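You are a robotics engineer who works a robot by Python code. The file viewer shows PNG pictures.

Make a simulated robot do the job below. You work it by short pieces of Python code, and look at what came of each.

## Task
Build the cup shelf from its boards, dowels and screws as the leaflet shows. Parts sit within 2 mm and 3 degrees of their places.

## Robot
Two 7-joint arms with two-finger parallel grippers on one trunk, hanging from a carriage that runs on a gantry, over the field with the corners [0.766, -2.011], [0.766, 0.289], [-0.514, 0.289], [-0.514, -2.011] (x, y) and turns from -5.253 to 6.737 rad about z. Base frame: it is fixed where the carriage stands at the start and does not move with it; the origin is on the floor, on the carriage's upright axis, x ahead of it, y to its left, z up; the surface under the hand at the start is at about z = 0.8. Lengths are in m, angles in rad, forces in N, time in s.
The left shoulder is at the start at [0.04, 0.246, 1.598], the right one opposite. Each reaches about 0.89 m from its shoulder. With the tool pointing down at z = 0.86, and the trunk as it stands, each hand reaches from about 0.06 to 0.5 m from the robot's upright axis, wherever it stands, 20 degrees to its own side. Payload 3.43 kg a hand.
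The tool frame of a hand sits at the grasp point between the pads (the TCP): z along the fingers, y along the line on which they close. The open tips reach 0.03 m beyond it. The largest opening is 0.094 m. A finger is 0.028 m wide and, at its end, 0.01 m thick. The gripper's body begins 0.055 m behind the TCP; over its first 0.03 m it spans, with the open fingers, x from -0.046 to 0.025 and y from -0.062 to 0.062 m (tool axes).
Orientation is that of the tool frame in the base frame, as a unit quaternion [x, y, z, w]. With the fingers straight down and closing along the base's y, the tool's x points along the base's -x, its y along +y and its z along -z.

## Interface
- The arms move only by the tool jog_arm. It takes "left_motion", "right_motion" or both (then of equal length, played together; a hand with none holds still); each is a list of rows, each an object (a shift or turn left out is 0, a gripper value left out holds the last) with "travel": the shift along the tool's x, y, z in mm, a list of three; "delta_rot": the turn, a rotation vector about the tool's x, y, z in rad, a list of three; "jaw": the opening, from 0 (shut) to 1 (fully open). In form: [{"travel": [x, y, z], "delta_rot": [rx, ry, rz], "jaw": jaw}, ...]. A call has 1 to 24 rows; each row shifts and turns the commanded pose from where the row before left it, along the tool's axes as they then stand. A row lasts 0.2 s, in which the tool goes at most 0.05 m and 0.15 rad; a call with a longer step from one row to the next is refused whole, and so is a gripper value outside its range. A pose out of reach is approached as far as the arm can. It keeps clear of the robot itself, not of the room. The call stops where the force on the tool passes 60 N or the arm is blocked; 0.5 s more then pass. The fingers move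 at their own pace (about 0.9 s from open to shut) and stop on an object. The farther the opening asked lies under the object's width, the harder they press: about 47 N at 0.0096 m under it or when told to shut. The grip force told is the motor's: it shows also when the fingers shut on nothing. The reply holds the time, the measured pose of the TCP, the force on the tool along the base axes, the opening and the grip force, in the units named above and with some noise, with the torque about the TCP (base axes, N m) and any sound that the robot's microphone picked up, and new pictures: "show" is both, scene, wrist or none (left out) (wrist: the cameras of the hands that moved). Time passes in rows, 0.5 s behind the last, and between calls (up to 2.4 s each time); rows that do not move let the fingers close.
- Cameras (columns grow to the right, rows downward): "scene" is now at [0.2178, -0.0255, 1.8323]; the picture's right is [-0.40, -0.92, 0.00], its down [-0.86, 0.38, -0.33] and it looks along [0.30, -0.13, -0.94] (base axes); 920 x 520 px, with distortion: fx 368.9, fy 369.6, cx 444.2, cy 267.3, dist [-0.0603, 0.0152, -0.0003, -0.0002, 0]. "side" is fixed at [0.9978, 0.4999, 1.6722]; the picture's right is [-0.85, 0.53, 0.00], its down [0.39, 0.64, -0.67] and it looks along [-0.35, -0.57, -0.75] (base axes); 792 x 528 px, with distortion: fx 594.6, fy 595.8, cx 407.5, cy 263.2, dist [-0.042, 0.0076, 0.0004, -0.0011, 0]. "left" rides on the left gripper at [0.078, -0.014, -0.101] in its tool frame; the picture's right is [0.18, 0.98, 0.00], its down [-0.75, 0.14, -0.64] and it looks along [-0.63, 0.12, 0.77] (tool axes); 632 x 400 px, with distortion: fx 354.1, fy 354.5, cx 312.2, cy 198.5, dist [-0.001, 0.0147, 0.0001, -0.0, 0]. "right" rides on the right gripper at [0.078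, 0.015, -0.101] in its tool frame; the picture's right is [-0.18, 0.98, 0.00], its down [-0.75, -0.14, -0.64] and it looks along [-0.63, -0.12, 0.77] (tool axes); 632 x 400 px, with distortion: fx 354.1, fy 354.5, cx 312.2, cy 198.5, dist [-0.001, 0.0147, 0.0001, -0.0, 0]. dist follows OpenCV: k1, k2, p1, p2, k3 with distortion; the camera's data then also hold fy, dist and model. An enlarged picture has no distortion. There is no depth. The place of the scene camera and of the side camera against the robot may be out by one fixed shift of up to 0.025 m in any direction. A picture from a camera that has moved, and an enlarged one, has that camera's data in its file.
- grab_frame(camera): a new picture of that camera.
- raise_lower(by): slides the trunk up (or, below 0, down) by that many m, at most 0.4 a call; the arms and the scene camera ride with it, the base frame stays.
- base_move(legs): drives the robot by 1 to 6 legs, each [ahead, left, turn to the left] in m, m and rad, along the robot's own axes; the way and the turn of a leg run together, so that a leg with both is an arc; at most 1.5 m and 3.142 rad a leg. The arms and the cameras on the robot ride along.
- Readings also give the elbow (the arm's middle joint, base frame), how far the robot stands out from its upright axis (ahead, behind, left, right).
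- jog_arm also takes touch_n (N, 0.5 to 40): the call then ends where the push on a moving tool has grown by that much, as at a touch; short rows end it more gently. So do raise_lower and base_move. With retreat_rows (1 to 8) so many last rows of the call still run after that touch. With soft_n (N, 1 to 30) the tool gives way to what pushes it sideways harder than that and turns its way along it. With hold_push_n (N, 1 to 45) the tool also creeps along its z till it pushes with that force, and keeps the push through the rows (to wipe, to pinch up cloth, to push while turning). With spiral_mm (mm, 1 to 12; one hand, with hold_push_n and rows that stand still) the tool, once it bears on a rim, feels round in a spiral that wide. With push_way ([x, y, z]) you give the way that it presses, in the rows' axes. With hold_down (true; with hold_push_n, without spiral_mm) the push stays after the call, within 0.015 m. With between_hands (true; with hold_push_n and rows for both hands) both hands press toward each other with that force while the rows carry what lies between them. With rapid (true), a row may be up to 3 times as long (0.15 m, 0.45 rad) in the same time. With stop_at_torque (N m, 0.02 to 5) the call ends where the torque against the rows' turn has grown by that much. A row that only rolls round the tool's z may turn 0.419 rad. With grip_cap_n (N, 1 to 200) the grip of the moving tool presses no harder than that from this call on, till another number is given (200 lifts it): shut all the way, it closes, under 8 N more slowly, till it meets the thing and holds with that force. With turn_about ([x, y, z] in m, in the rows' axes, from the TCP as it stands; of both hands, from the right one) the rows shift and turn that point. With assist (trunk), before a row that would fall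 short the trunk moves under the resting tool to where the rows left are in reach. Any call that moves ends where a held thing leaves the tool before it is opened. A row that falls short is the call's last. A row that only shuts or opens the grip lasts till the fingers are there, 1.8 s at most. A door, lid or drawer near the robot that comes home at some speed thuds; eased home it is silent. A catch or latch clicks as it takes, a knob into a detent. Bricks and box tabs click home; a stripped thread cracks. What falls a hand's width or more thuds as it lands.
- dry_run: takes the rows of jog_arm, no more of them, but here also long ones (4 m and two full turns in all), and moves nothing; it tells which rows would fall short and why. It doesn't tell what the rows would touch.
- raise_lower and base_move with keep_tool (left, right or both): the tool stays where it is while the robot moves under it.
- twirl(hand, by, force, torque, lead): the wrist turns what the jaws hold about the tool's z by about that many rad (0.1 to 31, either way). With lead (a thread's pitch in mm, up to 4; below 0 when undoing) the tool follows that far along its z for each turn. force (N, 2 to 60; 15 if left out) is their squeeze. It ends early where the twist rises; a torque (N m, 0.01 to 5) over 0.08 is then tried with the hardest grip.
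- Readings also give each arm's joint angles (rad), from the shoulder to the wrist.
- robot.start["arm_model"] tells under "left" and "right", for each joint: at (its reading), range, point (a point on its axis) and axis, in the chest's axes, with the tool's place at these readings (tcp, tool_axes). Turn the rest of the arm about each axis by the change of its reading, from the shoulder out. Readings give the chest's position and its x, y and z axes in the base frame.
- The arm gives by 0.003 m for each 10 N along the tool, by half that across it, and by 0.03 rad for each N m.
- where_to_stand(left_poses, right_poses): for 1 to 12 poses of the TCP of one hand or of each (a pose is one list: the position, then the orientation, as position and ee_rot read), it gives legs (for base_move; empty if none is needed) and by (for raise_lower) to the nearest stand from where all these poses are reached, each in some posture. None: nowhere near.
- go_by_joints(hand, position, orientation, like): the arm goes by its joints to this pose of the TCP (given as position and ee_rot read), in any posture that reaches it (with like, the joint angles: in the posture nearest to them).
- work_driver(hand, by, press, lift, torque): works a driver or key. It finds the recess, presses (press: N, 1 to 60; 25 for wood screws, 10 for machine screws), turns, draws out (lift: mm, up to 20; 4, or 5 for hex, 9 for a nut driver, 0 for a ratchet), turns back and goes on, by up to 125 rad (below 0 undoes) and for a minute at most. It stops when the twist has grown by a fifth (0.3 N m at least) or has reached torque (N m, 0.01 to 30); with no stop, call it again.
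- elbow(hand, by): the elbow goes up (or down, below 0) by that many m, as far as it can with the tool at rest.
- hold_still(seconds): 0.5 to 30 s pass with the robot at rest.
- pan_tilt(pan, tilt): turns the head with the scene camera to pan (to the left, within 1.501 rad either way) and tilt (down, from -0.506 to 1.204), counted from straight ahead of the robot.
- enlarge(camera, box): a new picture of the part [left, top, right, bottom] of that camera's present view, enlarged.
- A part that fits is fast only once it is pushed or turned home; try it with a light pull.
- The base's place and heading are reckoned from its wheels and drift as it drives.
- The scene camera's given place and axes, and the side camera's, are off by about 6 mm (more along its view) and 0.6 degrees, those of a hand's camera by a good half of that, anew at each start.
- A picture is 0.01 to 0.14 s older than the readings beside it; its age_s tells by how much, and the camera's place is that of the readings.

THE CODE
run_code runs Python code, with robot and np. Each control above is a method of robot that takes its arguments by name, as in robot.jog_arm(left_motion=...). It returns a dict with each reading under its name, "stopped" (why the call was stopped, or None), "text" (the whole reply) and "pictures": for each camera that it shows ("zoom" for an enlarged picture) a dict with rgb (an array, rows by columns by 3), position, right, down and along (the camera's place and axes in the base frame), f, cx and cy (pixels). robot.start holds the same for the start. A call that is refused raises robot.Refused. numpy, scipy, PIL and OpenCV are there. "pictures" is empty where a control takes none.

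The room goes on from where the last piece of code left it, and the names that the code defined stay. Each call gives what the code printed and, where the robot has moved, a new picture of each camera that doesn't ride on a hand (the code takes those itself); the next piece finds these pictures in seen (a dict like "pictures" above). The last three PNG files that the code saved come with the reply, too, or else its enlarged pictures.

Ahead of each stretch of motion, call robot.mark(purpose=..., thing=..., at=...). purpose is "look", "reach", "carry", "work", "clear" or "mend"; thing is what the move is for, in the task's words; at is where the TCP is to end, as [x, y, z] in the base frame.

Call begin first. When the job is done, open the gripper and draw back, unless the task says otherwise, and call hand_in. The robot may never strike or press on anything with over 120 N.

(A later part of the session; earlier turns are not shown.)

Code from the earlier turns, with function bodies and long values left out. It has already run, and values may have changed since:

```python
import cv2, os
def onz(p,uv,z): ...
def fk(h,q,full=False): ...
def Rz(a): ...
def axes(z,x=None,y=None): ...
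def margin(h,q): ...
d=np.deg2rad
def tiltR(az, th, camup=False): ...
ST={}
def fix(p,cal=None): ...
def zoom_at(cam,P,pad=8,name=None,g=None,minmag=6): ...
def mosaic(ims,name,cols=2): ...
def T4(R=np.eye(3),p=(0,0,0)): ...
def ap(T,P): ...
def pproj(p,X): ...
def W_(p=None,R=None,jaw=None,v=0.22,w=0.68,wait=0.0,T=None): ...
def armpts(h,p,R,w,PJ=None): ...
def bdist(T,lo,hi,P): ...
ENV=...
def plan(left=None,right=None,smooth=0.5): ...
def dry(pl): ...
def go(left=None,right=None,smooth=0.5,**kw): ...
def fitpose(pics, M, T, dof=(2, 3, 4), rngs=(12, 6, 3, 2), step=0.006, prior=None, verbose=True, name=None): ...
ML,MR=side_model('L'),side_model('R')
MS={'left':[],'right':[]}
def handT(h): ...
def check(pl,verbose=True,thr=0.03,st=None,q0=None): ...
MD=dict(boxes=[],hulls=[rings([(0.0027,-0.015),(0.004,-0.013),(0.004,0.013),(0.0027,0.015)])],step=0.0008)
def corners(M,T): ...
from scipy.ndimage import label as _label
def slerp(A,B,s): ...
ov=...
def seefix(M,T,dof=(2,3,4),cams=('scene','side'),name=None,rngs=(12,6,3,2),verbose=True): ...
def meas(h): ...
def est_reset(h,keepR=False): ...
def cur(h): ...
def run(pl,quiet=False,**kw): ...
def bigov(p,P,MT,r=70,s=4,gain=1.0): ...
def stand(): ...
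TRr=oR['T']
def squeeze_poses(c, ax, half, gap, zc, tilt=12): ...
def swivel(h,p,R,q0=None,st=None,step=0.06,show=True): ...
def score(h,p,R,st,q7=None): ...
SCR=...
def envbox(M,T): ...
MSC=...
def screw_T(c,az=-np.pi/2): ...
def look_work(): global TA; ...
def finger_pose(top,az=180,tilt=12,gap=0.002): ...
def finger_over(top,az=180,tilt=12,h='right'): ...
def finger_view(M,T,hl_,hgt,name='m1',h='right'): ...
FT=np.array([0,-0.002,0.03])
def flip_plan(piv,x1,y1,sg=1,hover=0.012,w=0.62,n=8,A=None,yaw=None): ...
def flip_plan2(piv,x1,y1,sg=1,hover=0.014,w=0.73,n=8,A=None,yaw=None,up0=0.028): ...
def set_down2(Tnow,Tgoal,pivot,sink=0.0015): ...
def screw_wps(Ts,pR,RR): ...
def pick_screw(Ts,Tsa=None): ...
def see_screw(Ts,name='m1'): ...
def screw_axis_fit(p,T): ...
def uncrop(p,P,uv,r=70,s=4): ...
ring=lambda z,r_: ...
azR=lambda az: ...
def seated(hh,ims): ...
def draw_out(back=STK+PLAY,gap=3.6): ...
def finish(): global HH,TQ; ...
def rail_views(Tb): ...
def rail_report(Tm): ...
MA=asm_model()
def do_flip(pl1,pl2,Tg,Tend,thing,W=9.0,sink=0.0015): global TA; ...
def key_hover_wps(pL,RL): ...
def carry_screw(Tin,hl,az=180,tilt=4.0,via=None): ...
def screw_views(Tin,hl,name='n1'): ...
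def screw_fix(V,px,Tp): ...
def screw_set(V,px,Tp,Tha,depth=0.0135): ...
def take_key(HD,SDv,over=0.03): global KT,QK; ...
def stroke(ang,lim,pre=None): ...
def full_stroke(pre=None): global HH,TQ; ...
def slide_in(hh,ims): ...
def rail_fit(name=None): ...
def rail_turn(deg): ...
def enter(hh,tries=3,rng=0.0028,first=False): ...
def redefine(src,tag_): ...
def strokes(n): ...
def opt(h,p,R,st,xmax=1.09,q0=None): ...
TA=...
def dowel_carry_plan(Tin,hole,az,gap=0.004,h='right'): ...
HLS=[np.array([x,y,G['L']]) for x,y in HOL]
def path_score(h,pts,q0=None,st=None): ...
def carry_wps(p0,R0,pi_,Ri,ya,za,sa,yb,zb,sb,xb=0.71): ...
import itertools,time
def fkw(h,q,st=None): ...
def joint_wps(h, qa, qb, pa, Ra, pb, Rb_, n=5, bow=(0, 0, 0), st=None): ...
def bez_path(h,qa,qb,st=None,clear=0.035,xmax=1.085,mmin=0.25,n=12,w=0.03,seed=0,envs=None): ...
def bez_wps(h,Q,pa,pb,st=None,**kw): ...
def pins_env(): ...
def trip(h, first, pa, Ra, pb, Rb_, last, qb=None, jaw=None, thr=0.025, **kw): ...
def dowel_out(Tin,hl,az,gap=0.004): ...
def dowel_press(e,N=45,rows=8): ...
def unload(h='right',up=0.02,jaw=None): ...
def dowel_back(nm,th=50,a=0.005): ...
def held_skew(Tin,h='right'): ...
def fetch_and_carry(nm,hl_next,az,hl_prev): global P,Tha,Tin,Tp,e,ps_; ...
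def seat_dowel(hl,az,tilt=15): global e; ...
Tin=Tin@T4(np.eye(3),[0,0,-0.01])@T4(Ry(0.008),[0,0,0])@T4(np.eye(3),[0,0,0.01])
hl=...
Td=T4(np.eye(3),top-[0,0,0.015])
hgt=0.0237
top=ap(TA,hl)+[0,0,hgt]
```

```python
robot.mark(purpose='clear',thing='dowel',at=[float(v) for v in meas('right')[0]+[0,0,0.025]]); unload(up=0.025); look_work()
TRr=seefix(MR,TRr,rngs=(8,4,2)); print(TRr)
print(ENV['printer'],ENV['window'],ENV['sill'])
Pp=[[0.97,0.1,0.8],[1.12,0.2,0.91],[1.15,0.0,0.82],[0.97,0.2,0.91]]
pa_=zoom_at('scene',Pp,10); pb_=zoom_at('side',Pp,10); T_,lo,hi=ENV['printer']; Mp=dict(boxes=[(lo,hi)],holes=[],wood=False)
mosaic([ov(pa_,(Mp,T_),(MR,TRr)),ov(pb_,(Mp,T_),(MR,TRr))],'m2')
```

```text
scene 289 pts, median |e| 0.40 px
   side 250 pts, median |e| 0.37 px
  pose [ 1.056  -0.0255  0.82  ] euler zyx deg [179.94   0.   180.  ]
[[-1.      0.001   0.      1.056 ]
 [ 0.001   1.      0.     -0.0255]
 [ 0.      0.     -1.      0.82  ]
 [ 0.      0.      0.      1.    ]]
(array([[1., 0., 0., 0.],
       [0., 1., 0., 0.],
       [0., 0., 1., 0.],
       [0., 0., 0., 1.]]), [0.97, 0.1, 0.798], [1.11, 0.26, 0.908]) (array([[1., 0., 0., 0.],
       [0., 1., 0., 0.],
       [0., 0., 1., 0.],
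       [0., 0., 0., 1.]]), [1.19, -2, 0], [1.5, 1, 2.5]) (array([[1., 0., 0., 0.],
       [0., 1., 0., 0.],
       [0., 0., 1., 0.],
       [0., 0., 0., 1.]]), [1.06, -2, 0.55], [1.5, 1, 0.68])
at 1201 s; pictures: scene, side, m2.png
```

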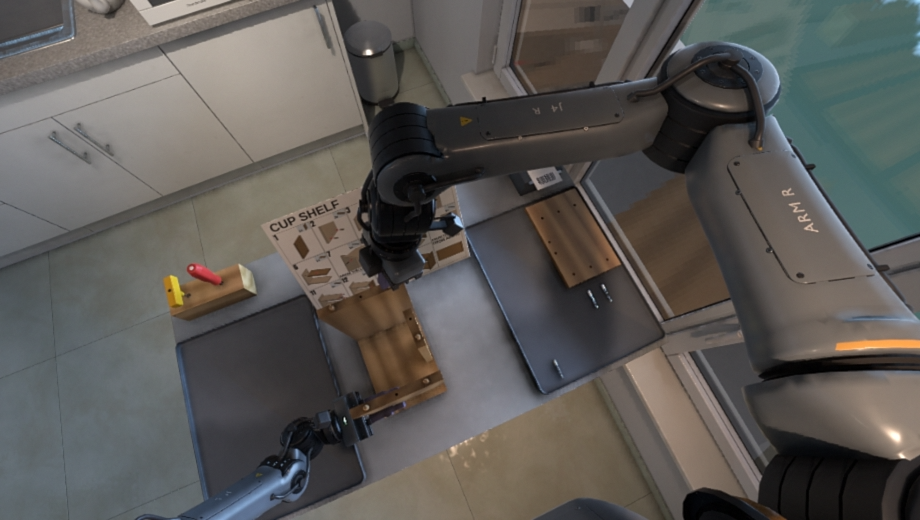

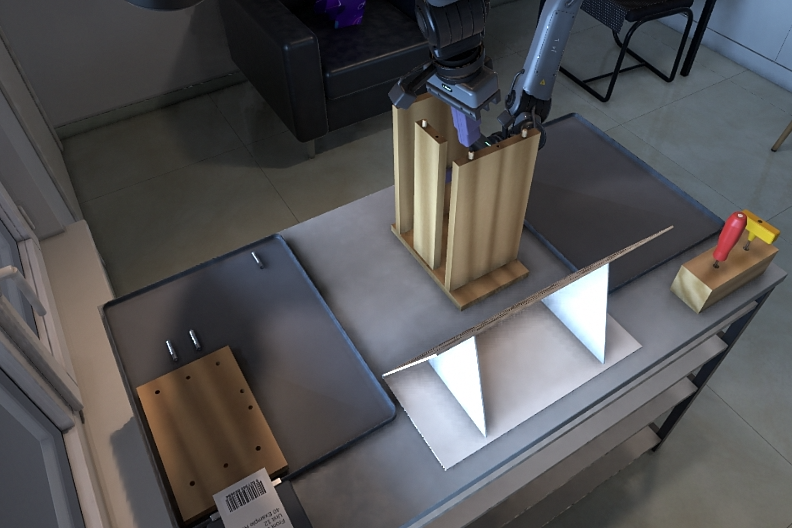

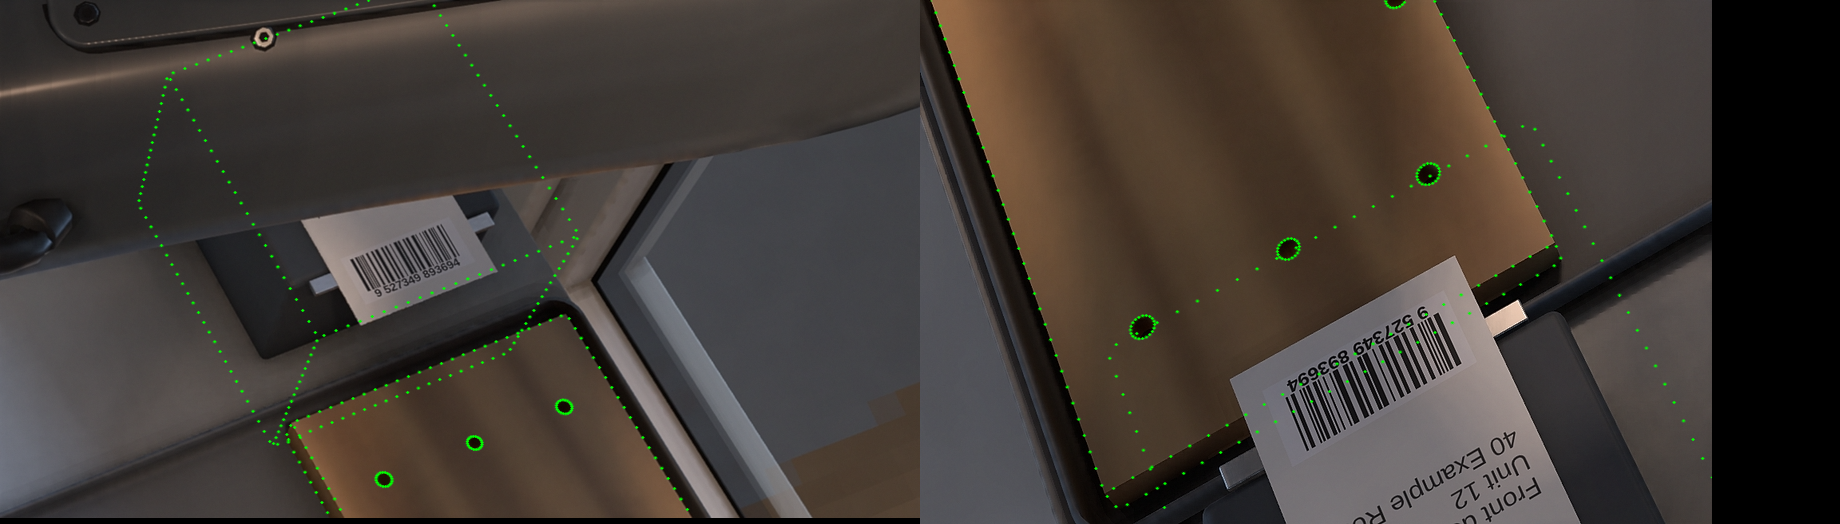

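```python
ENV['printer']=(np.eye(4),np.array([0.985,0.115,0.798]),np.array([1.11,0.26,0.908])); pins_env()
def sqp(c,yaw,zc,flipL,flipR,gap=0.0):
    ax=Rz(d(yaw))@[1,0,0]; o=squeeze_poses(c,ax,0.125,gap,zc)
    return {h:(o[h][0],o[h][1]@Rz(np.pi) if f else o[h][1]) for h,f in (('left',flipL),('right',flipR))}
KEY=[((0.89,-0.05),90,0.809),((0.85,-0.15),45,0.833),((0.80,-0.30),0,0.833),((0.63,-0.352),0,0.805)]
for st in [(0.70,-0.52,1.38),(0.68,-0.50,1.40),(0.72,-0.48,1.42),(0.66,-0.52,1.33)]:
    print(st)
    for h in MS:
        for f in (0,1):
            o=[opt(h,*sqp(c,y,z,f,f)[h],st,xmax=1.09) for c,y,z in KEY]
            print('  ',h,f,[(round(float(a[0]),2),round(float(a[1][6]),1) if a[1] is not None else None,None if a[2] is None else np.round(a[2],2).tolist()) for a in o])
```

```text
(0.7, -0.52, 1.38)
   left 0 [(-0.08, 2.9, None), (0.38, -2.4, [0.49, -0.17, 1.24]), (0.47, 0.7, [0.44, -0.58, 1.05]), (0.37, 2.0, [0.24, -0.52, 1.12])]
   left 1 [(-0.08, -0.1, None), (0.43, -1.3, [0.47, -0.45, 1.04]), (0.5, -0.0, [0.4, -0.19, 1.21]), (0.37, -1.2, [0.23, -0.52, 1.12])]
   right 0 [(0.43, -0.6, [0.95, -0.23, 1.15]), (0.1, 1.9, [1.09, -0.17, 1.36]), (-1.0, 2.3, None), (0.51, 1.6, [1.02, -0.56, 1.06])]
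   right 1 [(0.42, 2.5, [0.95, -0.24, 1.14]), (0.09, -1.2, [1.09, -0.17, 1.36]), (-1.0, -0.9, None), (0.52, -0.2, [1.05, -0.24, 1.16])]
(0.68, -0.5, 1.4)
   left 0 [(-0.14, 2.9, None), (0.37, -2.5, [0.47, -0.18, 1.21]), (0.54, 0.9, [0.41, -0.55, 1.07]), (0.41, 1.5, [0.29, -0.59, 1.12])]
   left 1 [(-0.13, -0.1, None), (0.43, -1.0, [0.45, -0.41, 1.06]), (0.54, -2.3, [0.41, -0.55, 1.07]), (0.41, -1.6, [0.28, -0.59, 1.12])]
   right 0 [(0.46, -0.6, [0.94, -0.23, 1.15]), (0.07, 1.9, [1.08, -0.16, 1.37]), (-1.0, 2.0, None), (0.53, 2.2, [1.08, -0.41, 1.1])]
   right 1 [(0.38, -2.5, [0.95, -0.15, 1.27]), (0.06, -1.3, [1.08, -0.16, 1.37]), (-1.0, -1.1, None), (0.53, -0.8, [1.08, -0.38, 1.11])]
(0.72, -0.48, 1.42)
   left 0 [(-0.0, 2.9, None), (0.56, 2.4, [0.45, -0.39, 1.08]), (0.58, 1.6, [0.4, -0.5, 1.09]), (0.43, 1.2, [0.33, -0.61, 1.17])]
   left 1 [(0.2, -0.1, [0.57, -0.31, 1.12]), (0.57, -0.4, [0.44, -0.36, 1.09]), (0.58, -1.5, [0.4, -0.5, 1.09]), (0.43, -1.9, [0.33, -0.62, 1.17])]
   right 0 [(0.42, -0.5, [0.97, -0.23, 1.16]), (-1.0, 1.7, None), (0.26, 0.9, [0.92, -0.61, 1.13]), (0.63, 2.4, [1.09, -0.33, 1.12])]
   right 1 [(0.4, -2.5, [0.97, -0.13, 1.28]), (-1.0, -1.5, None), (0.25, -2.2, [0.92, -0.61, 1.13]), (0.63, -0.6, [1.08, -0.3, 1.13])]
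(0.66, -0.52, 1.33)
   left 0 [(-0.05, 2.9, None), (0.34, 1.6, [0.46, -0.43, 1.0]), (0.33, 0.8, [0.41, -0.54, 1.0]), (0.24, -0.5, [0.35, -0.63, 1.03])]
   left 1 [(-0.05, -0.2, None), (0.34, -1.5, [0.46, -0.43, 1.0]), (0.33, -2.3, [0.41, -0.54, 1.0]), (0.24, -0.5, [0.19, -0.37, 1.1])]
   right 0 [(0.34, 0.7, [0.96, -0.15, 1.26]), (0.1, 1.8, [1.09, -0.19, 1.34]), (-1.0, 2.4, None), (0.31, 1.3, [0.88, -0.66, 1.04])]
   right 1 [(0.36, -2.5, [0.96, -0.15, 1.26]), (0.08, -1.3, [1.09, -0.19, 1.35]), (-1.0, -0.8, None), (0.31, -0.1, [1.05, -0.25, 1.13])]
at 1201 s; pictures: none, as the robot has not moved
```

```python
WQ=0.055; TQ_=18
def wsq(c,zc,gap=0.0,ax=(1,0,0),tilt=None,fl={'left':1,'right':1}):
    ax=np.array(ax,float); up=np.array([0,0,1.]); out={}; t=d(tilt or TQ_)
    for h,s in (('left',-1),('right',1)):
        R=axes(-s*ax*np.sin(t)-up*np.cos(t),x=np.cross(ax,up)*(-1 if fl[h] else 1)); e=np.array([c[0],c[1],zc])+s*ax*(0.08+gap); sy=np.sign(R[:,1]@(s*ax)); out[h]=(e-R@[0,sy*WQ/2,0.03],R)
    return out
def desc(o): return (round(float(o[0]),2),None if o[1] is None else np.round(o[1],1).tolist(),None if o[2] is None else np.round(o[2],2).tolist())
Rv=azR(90)
for st in [(0.68,-0.52,np.pi/2,1.45),(0.68,-0.48,np.pi/2,1.50),(0.64,-0.52,d(78),1.43)]:
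    print(st); Sq=wsq((0.90,-0.16),0.809)
    print('  drag0',desc(opt('right',[1.03,-0.03,0.85],Rv,st))); print('  drag1',desc(opt('right',[0.875,-0.165,0.85],Rv,st)))
    for h in MS: print('  sq',h,desc(opt(h,*Sq[h],st)))
    s2=(st[0]-0.055,st[1]-0.155,st[2],st[3])
    for sx in (1,-1): print('  end',sx,desc(opt('right',[0.845,-0.412,0.824],axes([0,1,0],x=[sx,0,0]),s2)))
for st in [(0.52,-0.66,np.pi/2,1.45),(0.56,-0.68,np.pi/2,1.50),(0.46,-0.66,np.pi/2,1.50)]:
    print(st)
    for sx in (1,-1): print('  give',sx,desc(opt('right',[0.504,-0.231,1.165],axes([0,1,0],x=[sx,0,0]),st)))
    for sy in (1,-1): print('  take',sy,desc(opt('left',[0.452,-0.134,1.165],axes([1,0,0],x=[0,sy,0]),st)))
```

```text
(0.68, -0.52, 1.5707963267948966, 1.45)
  drag0 (0.58, [0.3, 0.3, 0.1, 1.0, -0.9, -1.3, -2.4], [1.02, -0.35, 1.15])
  drag1 (0.53, [-0.1, 0.1, -0.1, 1.6, -0.8, -1.4, -2.2], [0.97, -0.49, 1.11])
  sq left (0.3, [0.6, -0.1, -1.3, 0.9, -0.8, -0.6, -1.1], [0.5, -0.28, 1.18])
  sq right (0.15, [0.0, 0.5, -0.1, 1.4, -1.3, -0.8, -1.8], [1.07, -0.45, 1.15])
  end 1 (0.52, [-0.4, 0.1, -0.5, 1.0, 0.9, 0.9, -0.9], [0.89, -0.74, 1.13])
  end -1 (0.52, [-0.4, 0.1, -0.6, 0.9, 0.9, 0.9, 2.2], [0.9, -0.74, 1.13])
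(0.68, -0.48, 1.5707963267948966, 1.5)
  drag0 (0.62, [0.2, 0.3, -0.1, 1.0, -0.8, -1.1, -2.4], [1.04, -0.34, 1.2])
  drag1 (0.72, [-0.1, 0.3, -0.4, 1.5, -0.7, -1.2, -2.0], [1.02, -0.45, 1.17])
  sq left (0.28, [0.5, -0.1, -1.3, 0.9, -0.7, -0.7, -1.3], [0.5, -0.28, 1.21])
  sq right (0.38, [-0.1, -0.0, 0.5, 1.3, -1.1, -1.2, -2.6], [0.93, -0.45, 1.16])
  end 1 (0.4, [-0.2, -0.0, 0.2, 0.4, -0.8, 1.3, -2.3], [0.88, -0.65, 1.16])
  end -1 (0.4, [-0.2, -0.0, 0.2, 0.4, -0.8, 1.3, 0.9], [0.88, -0.65, 1.16])
(0.64, -0.52, np.float64(1.361356816555577), 1.43)
  drag0 (0.57, [0.6, 0.2, -0.2, 0.7, -0.9, -1.1, -2.4], [1.01, -0.34, 1.17])
  drag1 (0.54, [1.2, 0.5, -2.0, 1.5, -0.9, -0.3, -0.8], [1.07, -0.28, 1.29])
  sq left (0.43, [0.7, 0.0, -1.4, 1.1, -0.9, -0.6, -0.8], [0.48, -0.22, 1.17])
  sq right (0.18, [0.4, 0.6, -0.6, 1.2, -1.3, -0.5, -1.7], [1.08, -0.44, 1.17])
  end 1 (0.69, [-0.3, 0.3, -0.7, 1.1, 0.7, 0.8, -1.0], [0.89, -0.79, 1.11])
  end -1 (0.68, [-0.4, 0.3, -0.7, 1.1, 0.7, 0.8, 2.1], [0.89, -0.79, 1.11])
(0.52, -0.66, 1.5707963267948966, 1.45)
  give 1 (0.41, [-0.1, 0.0, -1.0, 1.9, 1.0, -0.1, -1.9], [0.74, -0.65, 1.11])
  give -1 (0.4, [-0.1, 0.0, -1.1, 1.9, 1.1, -0.1, 1.3], [0.75, -0.64, 1.11])
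  take 1 (1.07, [0.9, 0.7, -1.2, 1.4, -0.4, 0.9, -0.8], [0.07, -0.41, 1.28])
  take -1 (0.77, [0.8, 0.7, -1.0, 1.4, -0.6, 0.8, 2.2], [0.08, -0.42, 1.26])
(0.56, -0.68, 1.5707963267948966, 1.5)
  give 1 (0.33, [-0.0, -0.1, -1.1, 1.6, 1.1, -0.0, -1.7], [0.75, -0.64, 1.16])
  give -1 (0.33, [-0.0, -0.1, -1.1, 1.6, 1.1, -0.0, 1.4], [0.75, -0.64, 1.16])
  take 1 (0.96, [0.9, 0.7, -1.3, 1.2, -0.4, 1.0, -0.9], [0.12, -0.42, 1.33])
  take -1 (0.86, [0.8, 0.7, -1.2, 1.2, -0.6, 1.0, 2.1], [0.13, -0.42, 1.32])
(0.46, -0.66, 1.5707963267948966, 1.5)
  give 1 (0.53, [-0.2, 0.2, -0.9, 1.9, 0.9, -0.0, -1.7], [0.73, -0.67, 1.16])
  give -1 (0.55, [-0.2, 0.1, -0.9, 1.9, 0.9, -0.0, 1.4], [0.73, -0.67, 1.16])
  take 1 (1.0, [0.9, 0.6, -1.5, 1.3, -0.1, 0.9, -0.6], [0.05, -0.38, 1.33])
  take -1 (0.83, [0.7, 0.5, -1.1, 1.3, -0.6, 0.8, 2.1], [0.07, -0.4, 1.28])
at 1201 s; pictures: none, as the robot has not moved
```

```python
def arm_clear(h,p,R,q,st,w=0.055,envs=('pins','sideL','leaflet','window','handle')):
    Rb=Rz(st[2]); c=np.array([st[0],st[1],st[3]]); PJ=fk(h,q,True)[2]@Rb.T+c; parts=armpts(h,p,R,w,PJ); parts['fore']=(np.linspace(PJ[3],PJ[4],25),0.047)
    return min((bdist(*ENV[en],P).min()-r,pn,en) for pn,(P,r) in parts.items() for en in envs),PJ[3]
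def swl(h,p,R,st,k=6):
    s,q=score(h,p,R,st)
    if s<0: print('   none'); return
    o=swivel(h,p,R,q,st,step=0.08,show=False)
    for a in o[::max(1,len(o)//k)]:
        cl,el=arm_clear(h,p,R,a,st); print('     m %.2f'%margin(h,a).min(),np.round(a,1),'el',np.round(el,2),'clear %.0f %s-%s'%(cl[0]*1000,cl[1],cl[2]))
Sq=wsq((0.90,-0.175),0.809)
for st in [(0.68,-0.48,np.pi/2,1.50),(0.73,-0.52,np.pi/2,1.50),(0.74,-0.56,d(100),1.46)]:
    print(st)
    for h in MS: print('  ',h); swl(h,*Sq[h],st)
```

```text
(0.68, -0.48, 1.5707963267948966, 1.5)
   left
     m 0.06 [ 1.  -0.3 -2.5  1.  -0.4 -0.1 -0.1] el [ 0.57 -0.19  1.31] clear 64 fore-pins
     m 0.20 [ 0.9 -0.2 -2.1  0.9 -0.6 -0.2 -0.5] el [ 0.53 -0.2   1.27] clear 33 fore-pins
     m 0.28 [ 0.7 -0.1 -1.7  0.9 -0.7 -0.5 -0.9] el [ 0.51 -0.24  1.24] clear 1 fore-pins
     m 0.30 [ 0.5 -0.1 -1.3  0.9 -0.6 -0.7 -1.3] el [ 0.5  -0.29  1.2 ] clear -26 fore-pins
     m 0.27 [ 0.3 -0.1 -1.   1.  -0.5 -0.9 -1.7] el [ 0.5  -0.34  1.18] clear -17 fore-pins
     m 0.18 [ 0.1 -0.2 -0.7  1.  -0.2 -1.  -2.2] el [ 0.53 -0.39  1.18] clear 22 fore-pins
     m 0.05 [-0.  -0.4 -0.5  1.   0.1 -1.  -2.7] el [ 0.57 -0.42  1.19] clear 62 fore-pins
   right
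     m 0.06 [ 1.1  0.7 -2.5  1.5 -0.1 -0.  -0.8] el [ 1.14 -0.21  1.37] clear -13 elbow-window
     m 0.64 [ 0.8  0.9 -1.9  1.5 -0.4 -0.1 -1.1] el [ 1.17 -0.28  1.33] clear -46 elbow-window
     m 0.81 [ 0.4  0.9 -1.3  1.5 -0.7 -0.2 -1.4] el [ 1.18 -0.34  1.29] clear -49 elbow-window
     m 0.59 [ 0.1  0.8 -0.7  1.4 -0.9 -0.4 -1.6] el [ 1.15 -0.4   1.25] clear -24 elbow-window
     m 0.38 [-0.1  0.5 -0.2  1.4 -1.1 -0.7 -1.9] el [ 1.09 -0.45  1.2 ] clear 40 elbow-window
     m 0.28 [-0.2  0.2  0.3  1.4 -1.2 -1.  -2.3] el [ 0.99 -0.46  1.17] clear 49 w5-window
     m 0.17 [-0.1 -0.1  0.6  1.4 -1.  -1.3 -2.8] el [ 0.9  -0.46  1.16] clear 80 w5-window
(0.73, -0.52, 1.5707963267948966, 1.5)
   left
     m 0.06 [-0.  -0.3 -0.4  1.1  0.1 -1.1 -2.8] el [ 0.61 -0.45  1.18] clear 88 fore-pins
     m 0.20 [ 0.1 -0.2 -0.6  1.  -0.3 -1.  -2.3] el [ 0.57 -0.43  1.17] clear 50 fore-pins
     m 0.32 [ 0.2 -0.1 -0.8  1.  -0.5 -0.9 -1.9] el [ 0.53 -0.38  1.18] clear 11 fore-pins
     m 0.39 [ 0.4 -0.  -1.1  1.  -0.7 -0.7 -1.4] el [ 0.52 -0.33  1.2 ] clear -19 fore-pins
     m 0.40 [ 0.6  0.  -1.5  1.  -0.7 -0.5 -1. ] el [ 0.51 -0.28  1.23] clear -1 fore-pins
     m 0.35 [ 0.8 -0.  -1.9  1.  -0.6 -0.3 -0.7] el [ 0.53 -0.24  1.27] clear 29 fore-pins
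     m 0.24 [ 1.  -0.2 -2.3  1.  -0.5 -0.1 -0.3] el [ 0.56 -0.21  1.31] clear 61 fore-pins
   right
     m 0.05 [ 1.2  0.6 -2.5  1.5 -0.1 -0.  -0.7] el [ 1.15 -0.22  1.36] clear -19 elbow-window
     m 0.60 [ 0.9  0.8 -2.   1.4 -0.5 -0.1 -1. ] el [ 1.19 -0.28  1.32] clear -60 elbow-window
     m 0.76 [ 0.5  0.8 -1.4  1.4 -0.7 -0.2 -1.3] el [ 1.19 -0.34  1.28] clear -66 elbow-window
     m 0.55 [ 0.2  0.7 -0.8  1.4 -0.9 -0.4 -1.6] el [ 1.17 -0.4   1.23] clear -40 elbow-window
     m 0.39 [-0.   0.4 -0.2  1.3 -1.1 -0.8 -1.9] el [ 1.1  -0.45  1.19] clear 23 elbow-window
     m 0.40 [-0.1  0.1  0.2  1.3 -1.1 -1.1 -2.4] el [ 1.01 -0.48  1.16] clear 50 w5-window
     m 0.08 [-0.1 -0.2  0.5  1.4 -0.7 -1.3 -2.9] el [ 0.93 -0.48  1.16] clear 86 w5-window
(0.74, -0.56, np.float64(1.7453292519943295), 1.46)
   left
     m 0.04 [ 0.1 -0.4 -0.5  1.  -0.1 -1.1 -2.6] el [ 0.61 -0.47  1.16] clear 84 fore-pins
     m 0.14 [ 0.3 -0.3 -0.7  0.9 -0.5 -1.1 -2.2] el [ 0.58 -0.44  1.16] clear 48 fore-pins
     m 0.20 [ 0.4 -0.2 -0.9  0.8 -0.8 -0.9 -1.7] el [ 0.55 -0.39  1.17] clear 18 fore-pins
     m 0.23 [ 0.6 -0.2 -1.3  0.8 -0.9 -0.6 -1.3] el [ 0.54 -0.35  1.2 ] clear 2 fore-pins
     m 0.21 [ 0.8 -0.2 -1.7  0.8 -0.8 -0.3 -1. ] el [ 0.54 -0.32  1.23] clear 17 fore-pins
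     m 0.15 [ 1.  -0.2 -2.1  0.9 -0.7 -0.  -0.6] el [ 0.55 -0.29  1.27] clear 43 fore-pins
     m 0.04 [ 1.1 -0.4 -2.5  0.9 -0.5  0.1 -0.2] el [ 0.58 -0.27  1.31] clear 67 fore-pins
   right
     m 0.08 [ 1.2  0.8 -2.5  1.6 -0.2 -0.1 -0.7] el [ 1.16 -0.21  1.36] clear -35 elbow-window
     m 0.72 [ 0.9  1.  -1.8  1.6 -0.5 -0.1 -1. ] el [ 1.21 -0.28  1.31] clear -79 elbow-window
     m 0.73 [ 0.4  1.  -1.2  1.6 -0.7 -0.3 -1.2] el [ 1.22 -0.34  1.26] clear -87 elbow-window
     m 0.47 [ 0.   0.8 -0.5  1.5 -1.  -0.5 -1.5] el [ 1.19 -0.4   1.21] clear -61 elbow-window
     m 0.23 [-0.1  0.4  0.   1.5 -1.2 -0.8 -1.8] el [ 1.11 -0.46  1.15] clear 21 elbow-window
     m 0.15 [-0.1  0.   0.5  1.4 -1.3 -1.2 -2.2] el [ 0.99 -0.47  1.12] clear 43 w5-window
     m 0.14 [-0.  -0.3  0.8  1.5 -0.9 -1.5 -2.8] el [ 0.91 -0.48  1.13] clear 82 w5-window
at 1201 s; pictures: none, as the robot has not moved
```

```python
def robust(h,p,R,st,mmin=0.25):
    s,q=score(h,p,R,st)
    if s<0: return (-1,-1,-1)
    o=swivel(h,p,R,q,st,step=0.15,show=False); m=np.array([margin(h,a).min() for a in o]); cl=np.array([arm_clear(h,p,R,a,st)[0][0] for a in o]); k=m>=min(mmin,m.max())
    return float(round(m.max(),2)),int(1000*cl[k].min()),int(1000*cl[m.argmax()])
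t0=time.time(); out=[]
for x,y,th,z in itertools.product((0.64,0.68,0.72),(-0.40,-0.46),(75,60),(1.55,1.59)):
    st=(x,y,d(th),z); a=robust('left',*Sq['left'],st); b=robust('right',*Sq['right'],st); out.append((min(a[0],b[0]),min(a[1],b[1]),x,y,th,z,a,b))
for o in sorted(out,key=lambda o:-min(o[0]*100,o[1]))[:12]: print(o)
print(time.time()-t0)
```

```text
(0.23, 19, 0.64, -0.4, 75, 1.59, (0.23, 19, 19), (0.91, 31, 33))
(0.34, 14, 0.68, -0.46, 75, 1.59, (0.34, 14, 30), (0.83, 34, 37))
(0.49, 7, 0.72, -0.46, 75, 1.59, (0.49, 8, 27), (0.81, 7, 9))
(0.3, 3, 0.64, -0.46, 60, 1.59, (0.47, 3, 30), (0.3, 108, 108))
(0.39, 1, 0.68, -0.4, 75, 1.59, (0.39, 2, 11), (0.91, 1, 4))
(0.42, 0, 0.68, -0.46, 60, 1.59, (0.6, 0, 23), (0.42, 103, 108))
(0.43, 0, 0.72, -0.46, 60, 1.59, (0.71, 0, 28), (0.43, 64, 83))
(0.46, -3, 0.64, -0.4, 60, 1.59, (0.46, -3, 17), (0.7, 63, 87))
(0.68, -5, 0.72, -0.4, 60, 1.59, (0.69, -5, 16), (0.68, 19, 33))
(0.58, -6, 0.68, -0.4, 60, 1.59, (0.58, -6, 13), (0.7, 48, 57))
(0.33, -15, 0.64, -0.46, 75, 1.55, (0.33, -15, 0), (0.81, 27, 29))
(0.47, -21, 0.68, -0.46, 75, 1.55, (0.47, -21, 2), (0.84, -1, -1))
6.045274496078491
at 1201 s; pictures: none, as the robot has not moved
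```

```python
SQP={'left':(0.088,12),'right':(0.042,25)}
def wsq(c,zc,gap=0.0,ax=(1,0,0),fl={'left':1,'right':1},dt=0.0):
    ax=np.array(ax,float); up=np.array([0,0,1.]); out={}
    for h,s in (('left',-1),('right',1)):
        w,t=SQP[h]; t=d(t+dt); R=axes(-s*ax*np.sin(t)-up*np.cos(t),x=np.cross(ax,up)*(-1 if fl[h] else 1)); e=np.array([c[0],c[1],zc])+s*ax*(0.08+gap); sy=np.sign(R[:,1]@(s*ax)); out[h]=(e-R@[0,sy*w/2,0.03],R)
    return out
for SQP in ({'left':(0.088,12),'right':(0.042,25)},{'left':(0.065,15),'right':(0.05,20)}):
    Sq=wsq((0.90,-0.18),0.809); out=[]
    for x,y,th,z in itertools.product((0.68,0.72,0.755),(-0.44,-0.48),(70,60),(1.57,1.60)):
        st=(x,y,d(th),z); a=robust('left',*Sq['left'],st); b=robust('right',*Sq['right'],st); out.append((min(a[0],b[0]),min(a[2],b[2]),x,y,th,z,a,b))
    print(SQP)
    for o in sorted(out,key=lambda o:-min(o[0]*120,o[1]))[:6]: print(o)
```

```text
{'left': (0.088, 12), 'right': (0.042, 25)}
(0.42, 53, 0.72, -0.44, 60, 1.6, (0.58, 29, 53), (0.42, 71, 74))
(0.41, 60, 0.72, -0.48, 70, 1.6, (0.41, 47, 62), (0.52, 55, 60))
(0.44, 47, 0.755, -0.44, 60, 1.6, (0.68, 30, 57), (0.44, 41, 47))
(0.42, 44, 0.755, -0.48, 60, 1.57, (0.76, 10, 47), (0.42, 39, 44))
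(0.35, 45, 0.68, -0.48, 60, 1.57, (0.54, 11, 45), (0.35, 76, 76))
(0.43, 42, 0.72, -0.48, 60, 1.57, (0.66, 9, 42), (0.43, 65, 73))
{'left': (0.065, 15), 'right': (0.05, 20)}
(0.48, 45, 0.72, -0.48, 70, 1.6, (0.48, 28, 45), (0.6, 52, 54))
(0.46, 42, 0.68, -0.44, 60, 1.6, (0.52, 16, 42), (0.46, 87, 96))
(0.47, 40, 0.755, -0.44, 60, 1.6, (0.74, 16, 40), (0.47, 39, 47))
(0.49, 39, 0.72, -0.44, 60, 1.6, (0.64, 14, 39), (0.49, 53, 69))
(0.32, 51, 0.68, -0.48, 70, 1.6, (0.32, 36, 51), (0.55, 75, 86))
(0.36, 38, 0.68, -0.44, 70, 1.6, (0.36, 26, 38), (0.75, 46, 48))
at 1201 s; pictures: none, as the robot has not moved
```

```python
SQP={'left':(0.088,12),'right':(0.042,25)}; S1=(0.72,-0.475,d(70),1.595)
for nm in ('s1','s5','s6'):
    Ts=screw_T(SCR[nm]); C=corners(MSC,Ts); print(nm,np.round(C.min(0),4),np.round(C.max(0),4)); ENV[nm]=(np.eye(4),C.min(0),C.max(0))
ENV['sideR']=envbox(MR,TRr); pins_env()
pc=np.array([1.022,-0.058,0.85]); Rv=azR(90); p0,R0=cur('right')
qb=[a for a in swivel('right',pc+[0,0,0.04],Rv,score('right',pc+[0,0,0.04],Rv,stand())[1],stand(),step=0.15,show=False)]
for a in qb[::2]: print(np.round(a,2),'%.2f'%margin('right',a).min(),np.round(arm_clear('right',pc,Rv,a,stand())[1],2))
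wR=[W_(p0+[0.06,0,0.005],slerp(R0,Rv,0.05),jaw=0.45),W_([0.80,-0.04,1.12],slerp(R0,Rv,0.5)),W_(pc+[-0.03,0,0.07],slerp(R0,Rv,0.95)),W_(pc+[0,0,0.02],Rv,v=0.14),W_(pc+[0,0,0.005],v=0.05)]
pL,RL=cur('left'); Rw=tiltR(0,d(15),True); pw=np.array([0.53,-0.345,0.885])
wL=[W_(jaw=0.45,wait=0.4),W_(pL-RL[:,2]*0.085,v=0.15),W_([0.375,-0.30,0.915],slerp(RL,Rw,0.35)),W_([0.43,-0.35,0.895],slerp(RL,Rw,0.75),jaw=0.936),W_(pw,Rw)]
pl=plan(left=wL,right=wR,smooth=0.3); rep=check(pl,thr=0.035); r=dry(pl)
```

```text
s1 [ 0.848 -0.348  0.804] [ 0.858  -0.2979  0.814 ]
s5 [ 1.0163 -0.2279  0.804 ] [ 1.0263 -0.1778  0.814 ]
s6 [ 1.0583 -0.2279  0.804 ] [ 1.0683 -0.1778  0.814 ]
[ 1.23  0.79 -2.43  1.1  -0.45  0.18 -1.03] 0.13 [ 1.01 -0.21  1.4 ]
[ 1.14  0.84 -2.22  1.08 -0.57  0.13 -1.16] 0.34 [ 1.02 -0.23  1.39]
[ 1.04  0.88 -2.    1.06 -0.67  0.07 -1.28] 0.56 [ 1.02 -0.24  1.38]
[ 0.93  0.89 -1.78  1.03 -0.76 -0.   -1.39] 0.70 [ 1.03 -0.26  1.36]
[ 0.82  0.9  -1.55  1.   -0.84 -0.08 -1.5 ] 0.63 [ 1.03 -0.27  1.35]
[ 0.71  0.89 -1.32  0.98 -0.91 -0.17 -1.61] 0.56 [ 1.03 -0.28  1.33]
[ 0.6   0.87 -1.09  0.96 -0.97 -0.27 -1.72] 0.50 [ 1.02 -0.29  1.32]
[ 0.5   0.83 -0.86  0.94 -1.01 -0.38 -1.83] 0.45 [ 1.01 -0.3   1.3 ]
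[ 0.42  0.78 -0.64  0.92 -1.05 -0.51 -1.94] 0.42 [ 1.01 -0.32  1.29]
[ 0.35  0.72 -0.42  0.91 -1.07 -0.64 -2.07] 0.40 [ 0.99 -0.32  1.27]
[ 0.29  0.65 -0.21  0.91 -1.07 -0.78 -2.2 ] 0.40 [ 0.98 -0.33  1.25]
[ 0.24  0.57 -0.01  0.92 -1.04 -0.92 -2.35] 0.42 [ 0.96 -0.34  1.24]
[ 0.21  0.48  0.17  0.95 -0.98 -1.05 -2.51] 0.48 [ 0.94 -0.35  1.22]
[ 0.19  0.4   0.31  0.99 -0.88 -1.16 -2.7 ] 0.30 [ 0.92 -0.35  1.21]
[ 0.17  0.32  0.41  1.04 -0.74 -1.25 -2.91] 0.10 [ 0.9  -0.36  1.2 ]
left 18 rows, margin 0.08 (j3@8), short 0.000, q [ 0.76  0.33 -2.13  1.76 -0.46 -0.79 -2.11] elbow [ 0.2  -0.23  1.26]
right 18 rows, margin 0.21 (j5@2), short 0.000, q [ 0.93  0.78 -1.93  0.87 -0.65  0.11 -1.34] elbow [ 1.   -0.24  1.34]
  near: ['left fing-pins -44mm@0', 'left w5-pins -5mm@16', 'left w5-shA -4mm@16', 'left fore-pins 4mm@16', 'right fing-sideR 5mm@17', 'left fore-shA 9mm@16', 'left fing-shA 11mm@0', 'left body-shA 16mm@0', 'left body-pins 16mm@0', 'right fing-pins 18mm@0', 'right fing-trayR 21mm@17', 'right fing-table 25mm@17', 'right fing-shB 30mm@0']
dry: every row is in reach
at 1201 s; pictures: scene, side
```

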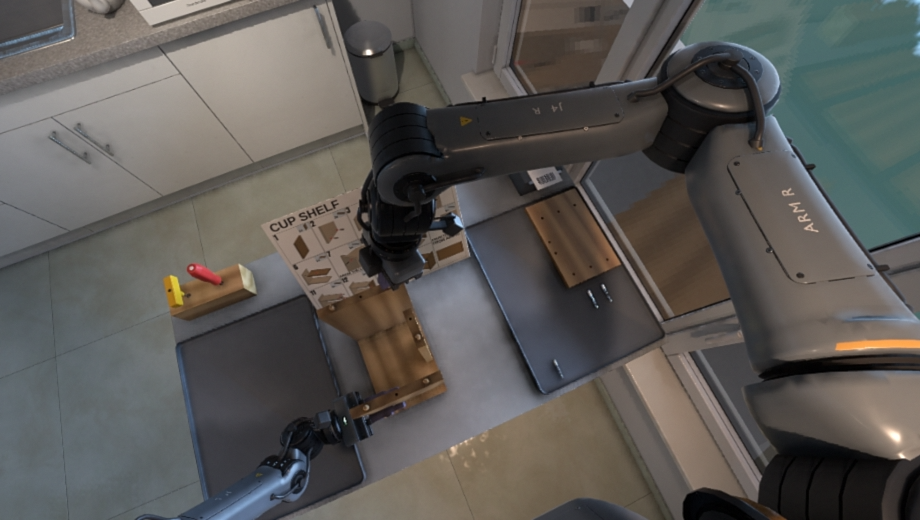

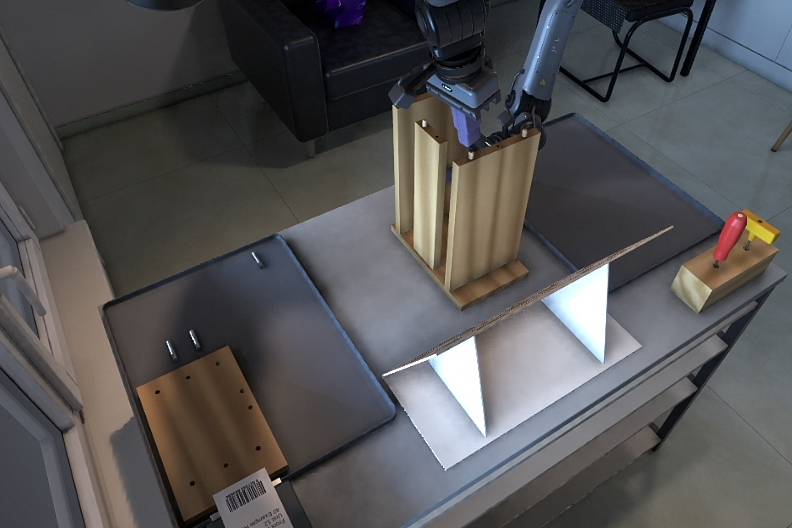

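```python
Rw=tiltR(d(20),d(65),True); pw=np.array([0.365,-0.215,1.14])
wL=[W_(jaw=0.45,wait=0.4),W_(pL-RL[:,2]*0.095,v=0.15),W_([0.35,-0.23,1.02],slerp(RL,Rw,0.4),jaw=0.936),W_(pw,Rw)]
pl=plan(left=wL,right=wR,smooth=0.3); ENV.pop('pins'); rep=check(pl,thr=0.035); r=dry(pl); pins_env()
if 'every row' in r['text'] and all(v[0]>0.02 for k,v in rep.items() if v[1]>3 and k[2] not in ('sideR','trayR','table')):
    robot.mark(purpose='reach',thing='right side board',at=[float(v) for v in pc]); r=run(pl); look_work(); print(TA[:3,3],ST['right_elbow'])
    ims=[]
    for i,hl_ in enumerate(HLS):
        top=ap(TA,hl_)+[0,0,0.011]; Td=T4(np.eye(3),top-[0,0,0.015]); ims.append(bigov(zoom_at('side',[top],5),[top-[0,0,0.004]],[(MD,Td)],r=56,s=3,gain=1.2))
    mosaic(ims,'m2',5)
```

```text
left 18 rows, margin 0.03 (j3@10), short 0.000, q [ 1.19  1.42 -2.32  2.3   0.18  0.18 -2.5 ] elbow [-0.04 -0.38  1.46]
right 18 rows, margin 0.21 (j5@2), short 0.000, q [ 0.93  0.78 -1.93  0.87 -0.65  0.11 -1.34] elbow [ 1.   -0.24  1.34]
  near: ['right fing-sideR 5mm@17', 'left fing-shA 11mm@0', 'left body-shA 16mm@0', 'right fing-trayR 21mm@17', 'right fing-table 25mm@17', 'right fing-shB 30mm@0']
dry: every row is in reach
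left p [ 0.3625 -0.2163  1.1457] F [0.5, -0.6, 0.1] T [0.0, 0.02, 0.03] w 0.0882 gf 0 q [ 1.09  1.48 -2.17  2.31  0.12  0.21 -2.49] | off mm [-2.5 -1.3  5.7] mrad [ -4. -10.  -5.]
right p [ 1.0235 -0.0577  0.8557] F [0.0, 0.7, -0.1] T [0.02, 0.0, 0.01] w 0.0426 gf 0 q [ 1.03  0.77 -2.18  0.94 -0.54  0.17 -1.17] | off mm [1.5 0.3 0.7] mrad [ 4.  2. -5.]
   ['time: 1204.7'] chest z 1.5058
[ 0.5031 -0.1342  0.8165] [1.0017, -0.2254, 1.3588]
at 1205 s; pictures: scene, side, m2.png
```

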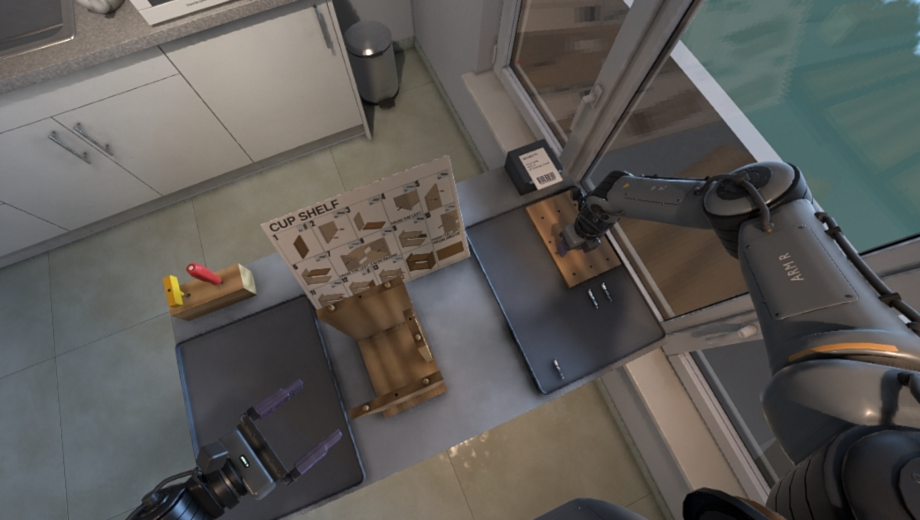

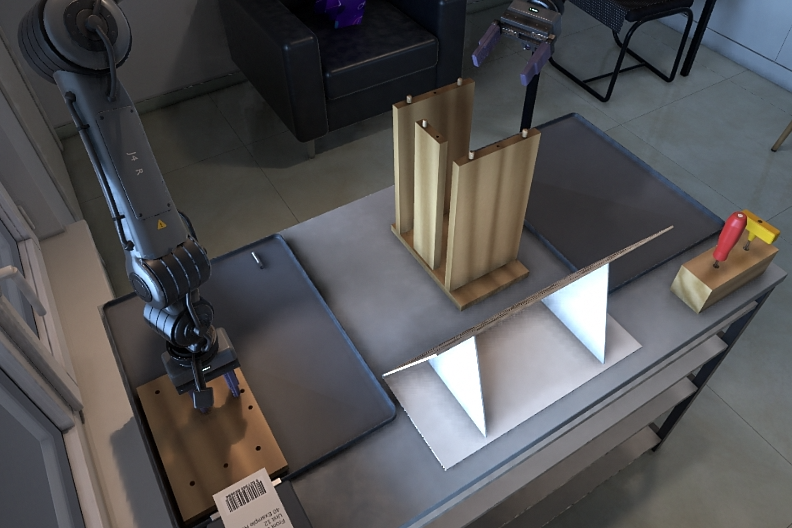

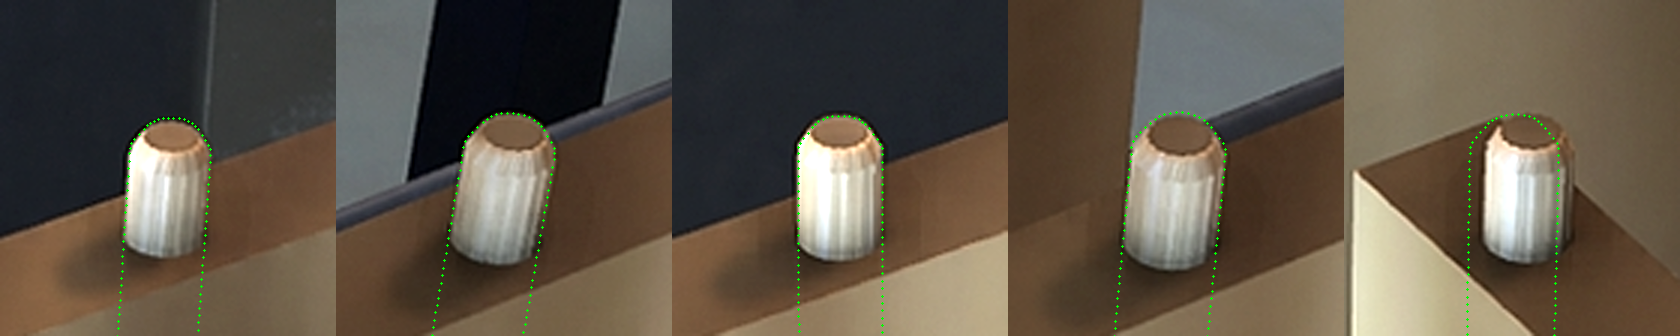

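```python
p0,R0=cur('right'); robot.mark(purpose='carry',thing='right side board, slid out of the corner',at=[0.866,-0.19,0.85])
r=go(right=[W_(p0-[0,0,0.0065],v=0.02)],smooth=0.1); p0,R0=cur('right')
pl=plan(right=[W_(wait=0.4),W_(p0+[-0.150,-0.004,0],v=0.08)],smooth=0.3); print(len(pl['right']))
r=run(pl,hold_push_n=12); print(r['text'][-500:])
T_=TRr.copy(); T_[:3,3]+=[-0.147,-0.004,0]; TRr=seefix(MR,T_,name='m1',rngs=(25,12,6,2))
```

```text
right p [ 1.0238 -0.0583  0.8496] F [-0.4, -1.2, 3.0] T [-0.08, -0.08, -0.05] w 0.0427 gf 0 q [ 1.02  0.75 -2.17  0.9  -0.53  0.18 -1.17] | off mm [ 0.8 -0.5  0.5] mrad [ 1. -0. -4.]
   ['time: 1205.7'] chest z 1.5058
13
right p [ 0.8784 -0.06    0.8504] F [5.1, -0.6, 12.3] T [-0.17, 0.1, 0.09] w 0.0424 gf 0 q [ 1.03  0.65 -2.09  1.16 -0.64 -0.1  -0.98] | off mm [5.3 1.8 1.3] mrad [-1. -4. -3.]
   ['time: 1208.7'] chest z 1.5056
th: 0.0424
right_grip_force: 0.0
right_joint angles: [1.033, 0.648, -2.086, 1.159, -0.641, -0.099, -0.983]
right_elbow: [0.9685, -0.2021, 1.345]
right joints allow a turn about the tool's z of: [6.283, -2.269]
trunk travel left (down, up): [-0.661, 0.12]
robot x, y, heading: [0.5346, -0.4809, 1.569]
stands out: [0.526, 0.094, 0.653, 0.51]
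chest position: [0.5389, -0.4812, 1.5056]
chest axes: [[0.0019, 1.0, 0.0006], [-1.0, 0.0019, -0.0014], [-0.0014, -0.0006, 1.0]]
head pan, tilt: [-0.414, 1.237]
   scene 151 pts, median |e| 0.38 px
   side 186 pts, median |e| 0.34 px
  pose [ 0.9129 -0.0252  0.82  ] euler zyx deg [-178.62    0.   -180.  ]
at 1209 s; pictures: scene, side, m1.png
```

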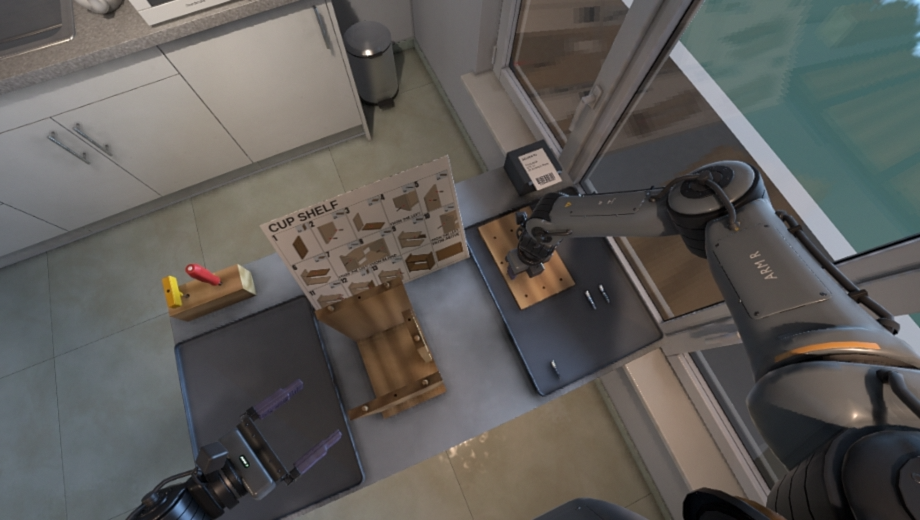

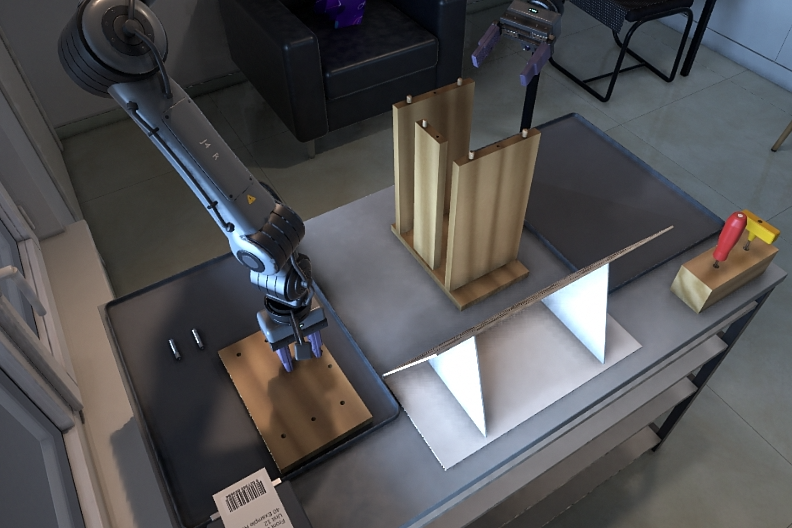

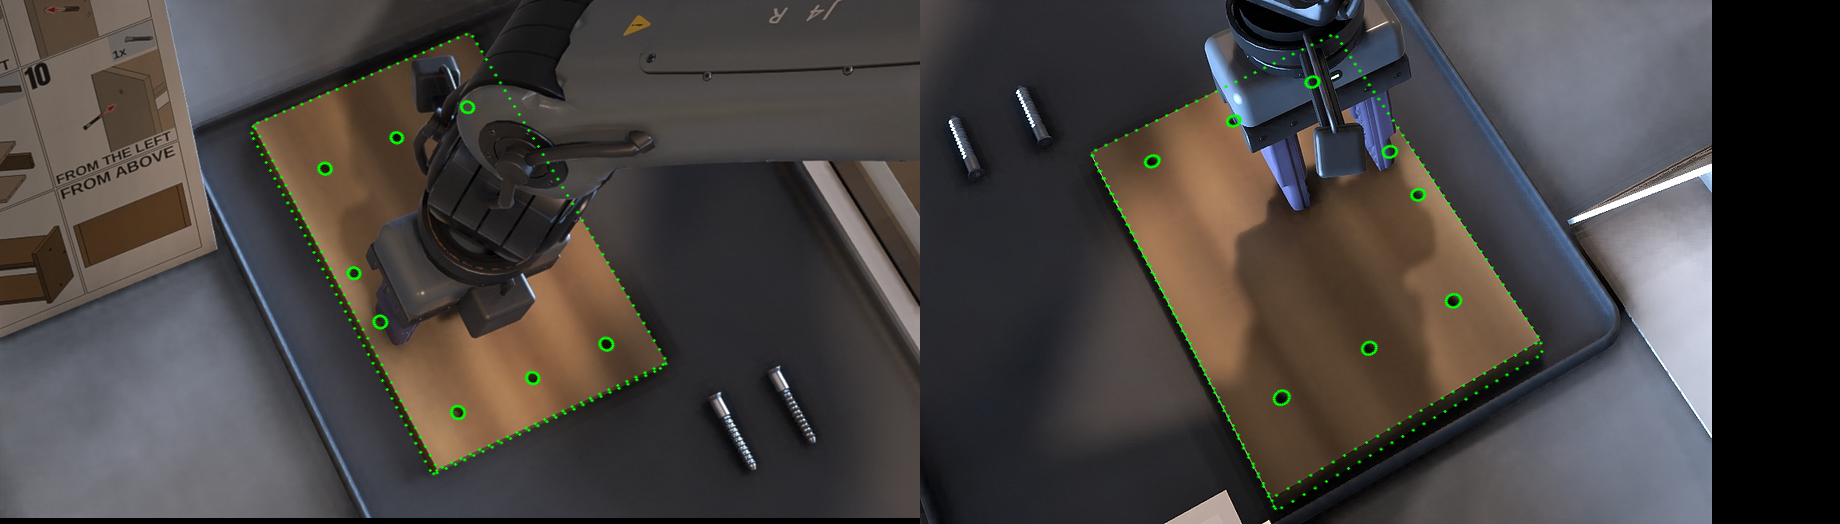

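```python
def screws_now():
    ims=[]
    for nm in ('s1','s5','s6'):
        if nm not in ENV: continue
        T0=screw_T(SCR[nm]); p=fix(zoom_at('side',corners(MSC,T0),10)); im=p['rgb'].astype(float); g=cv2.GaussianBlur(im.sum(2),(0,0),1.0); m=g>np.median(g)*2.0+25; m=cv2.morphologyEx(m.astype(np.uint8),cv2.MORPH_CLOSE,np.ones((15,15)))>0
        L,n=_label(m); uv=pproj(p,T0[:3,3][None])[0]; cs=[(np.linalg.norm(np.argwhere(L==k).mean(0)[::-1]-uv),np.argwhere(L==k).mean(0)[::-1]) for k in range(1,n+1) if 500<(L==k).sum()<9000]
        T=T0.copy()
        if cs: T[:2,3]=onz(p,min(cs,key=lambda a:a[0])[1],0.809)[:2]
        ps=[p,zoom_at('scene',corners(MSC,T),10)]; T=fitpose(ps,MSC,T,dof=(2,3,4),rngs=(14,8,4,2),verbose=False); print(nm,np.round(1000*(T[:3,3]-T0[:3,3]),1)); ims+=[ov(q,(MSC,T)) for q in ps]; SCT[nm]=T
    return ims
SCT={}; ims=screws_now(); mosaic([cv2.resize(i,(460,290)) for i in ims]+[cv2.resize(zoom_at(c,[[0.775,0.025,0.8]],10)['rgb'],(460,290)) for c in ('side','scene')],'m2',4)
```

```text
s1 [ -2.4 124.3   0. ]
s5 [ -4.9 -10.4   0. ]
s6 [ -4.9 -10.3   0. ]
at 1209 s; pictures: m2.png
```

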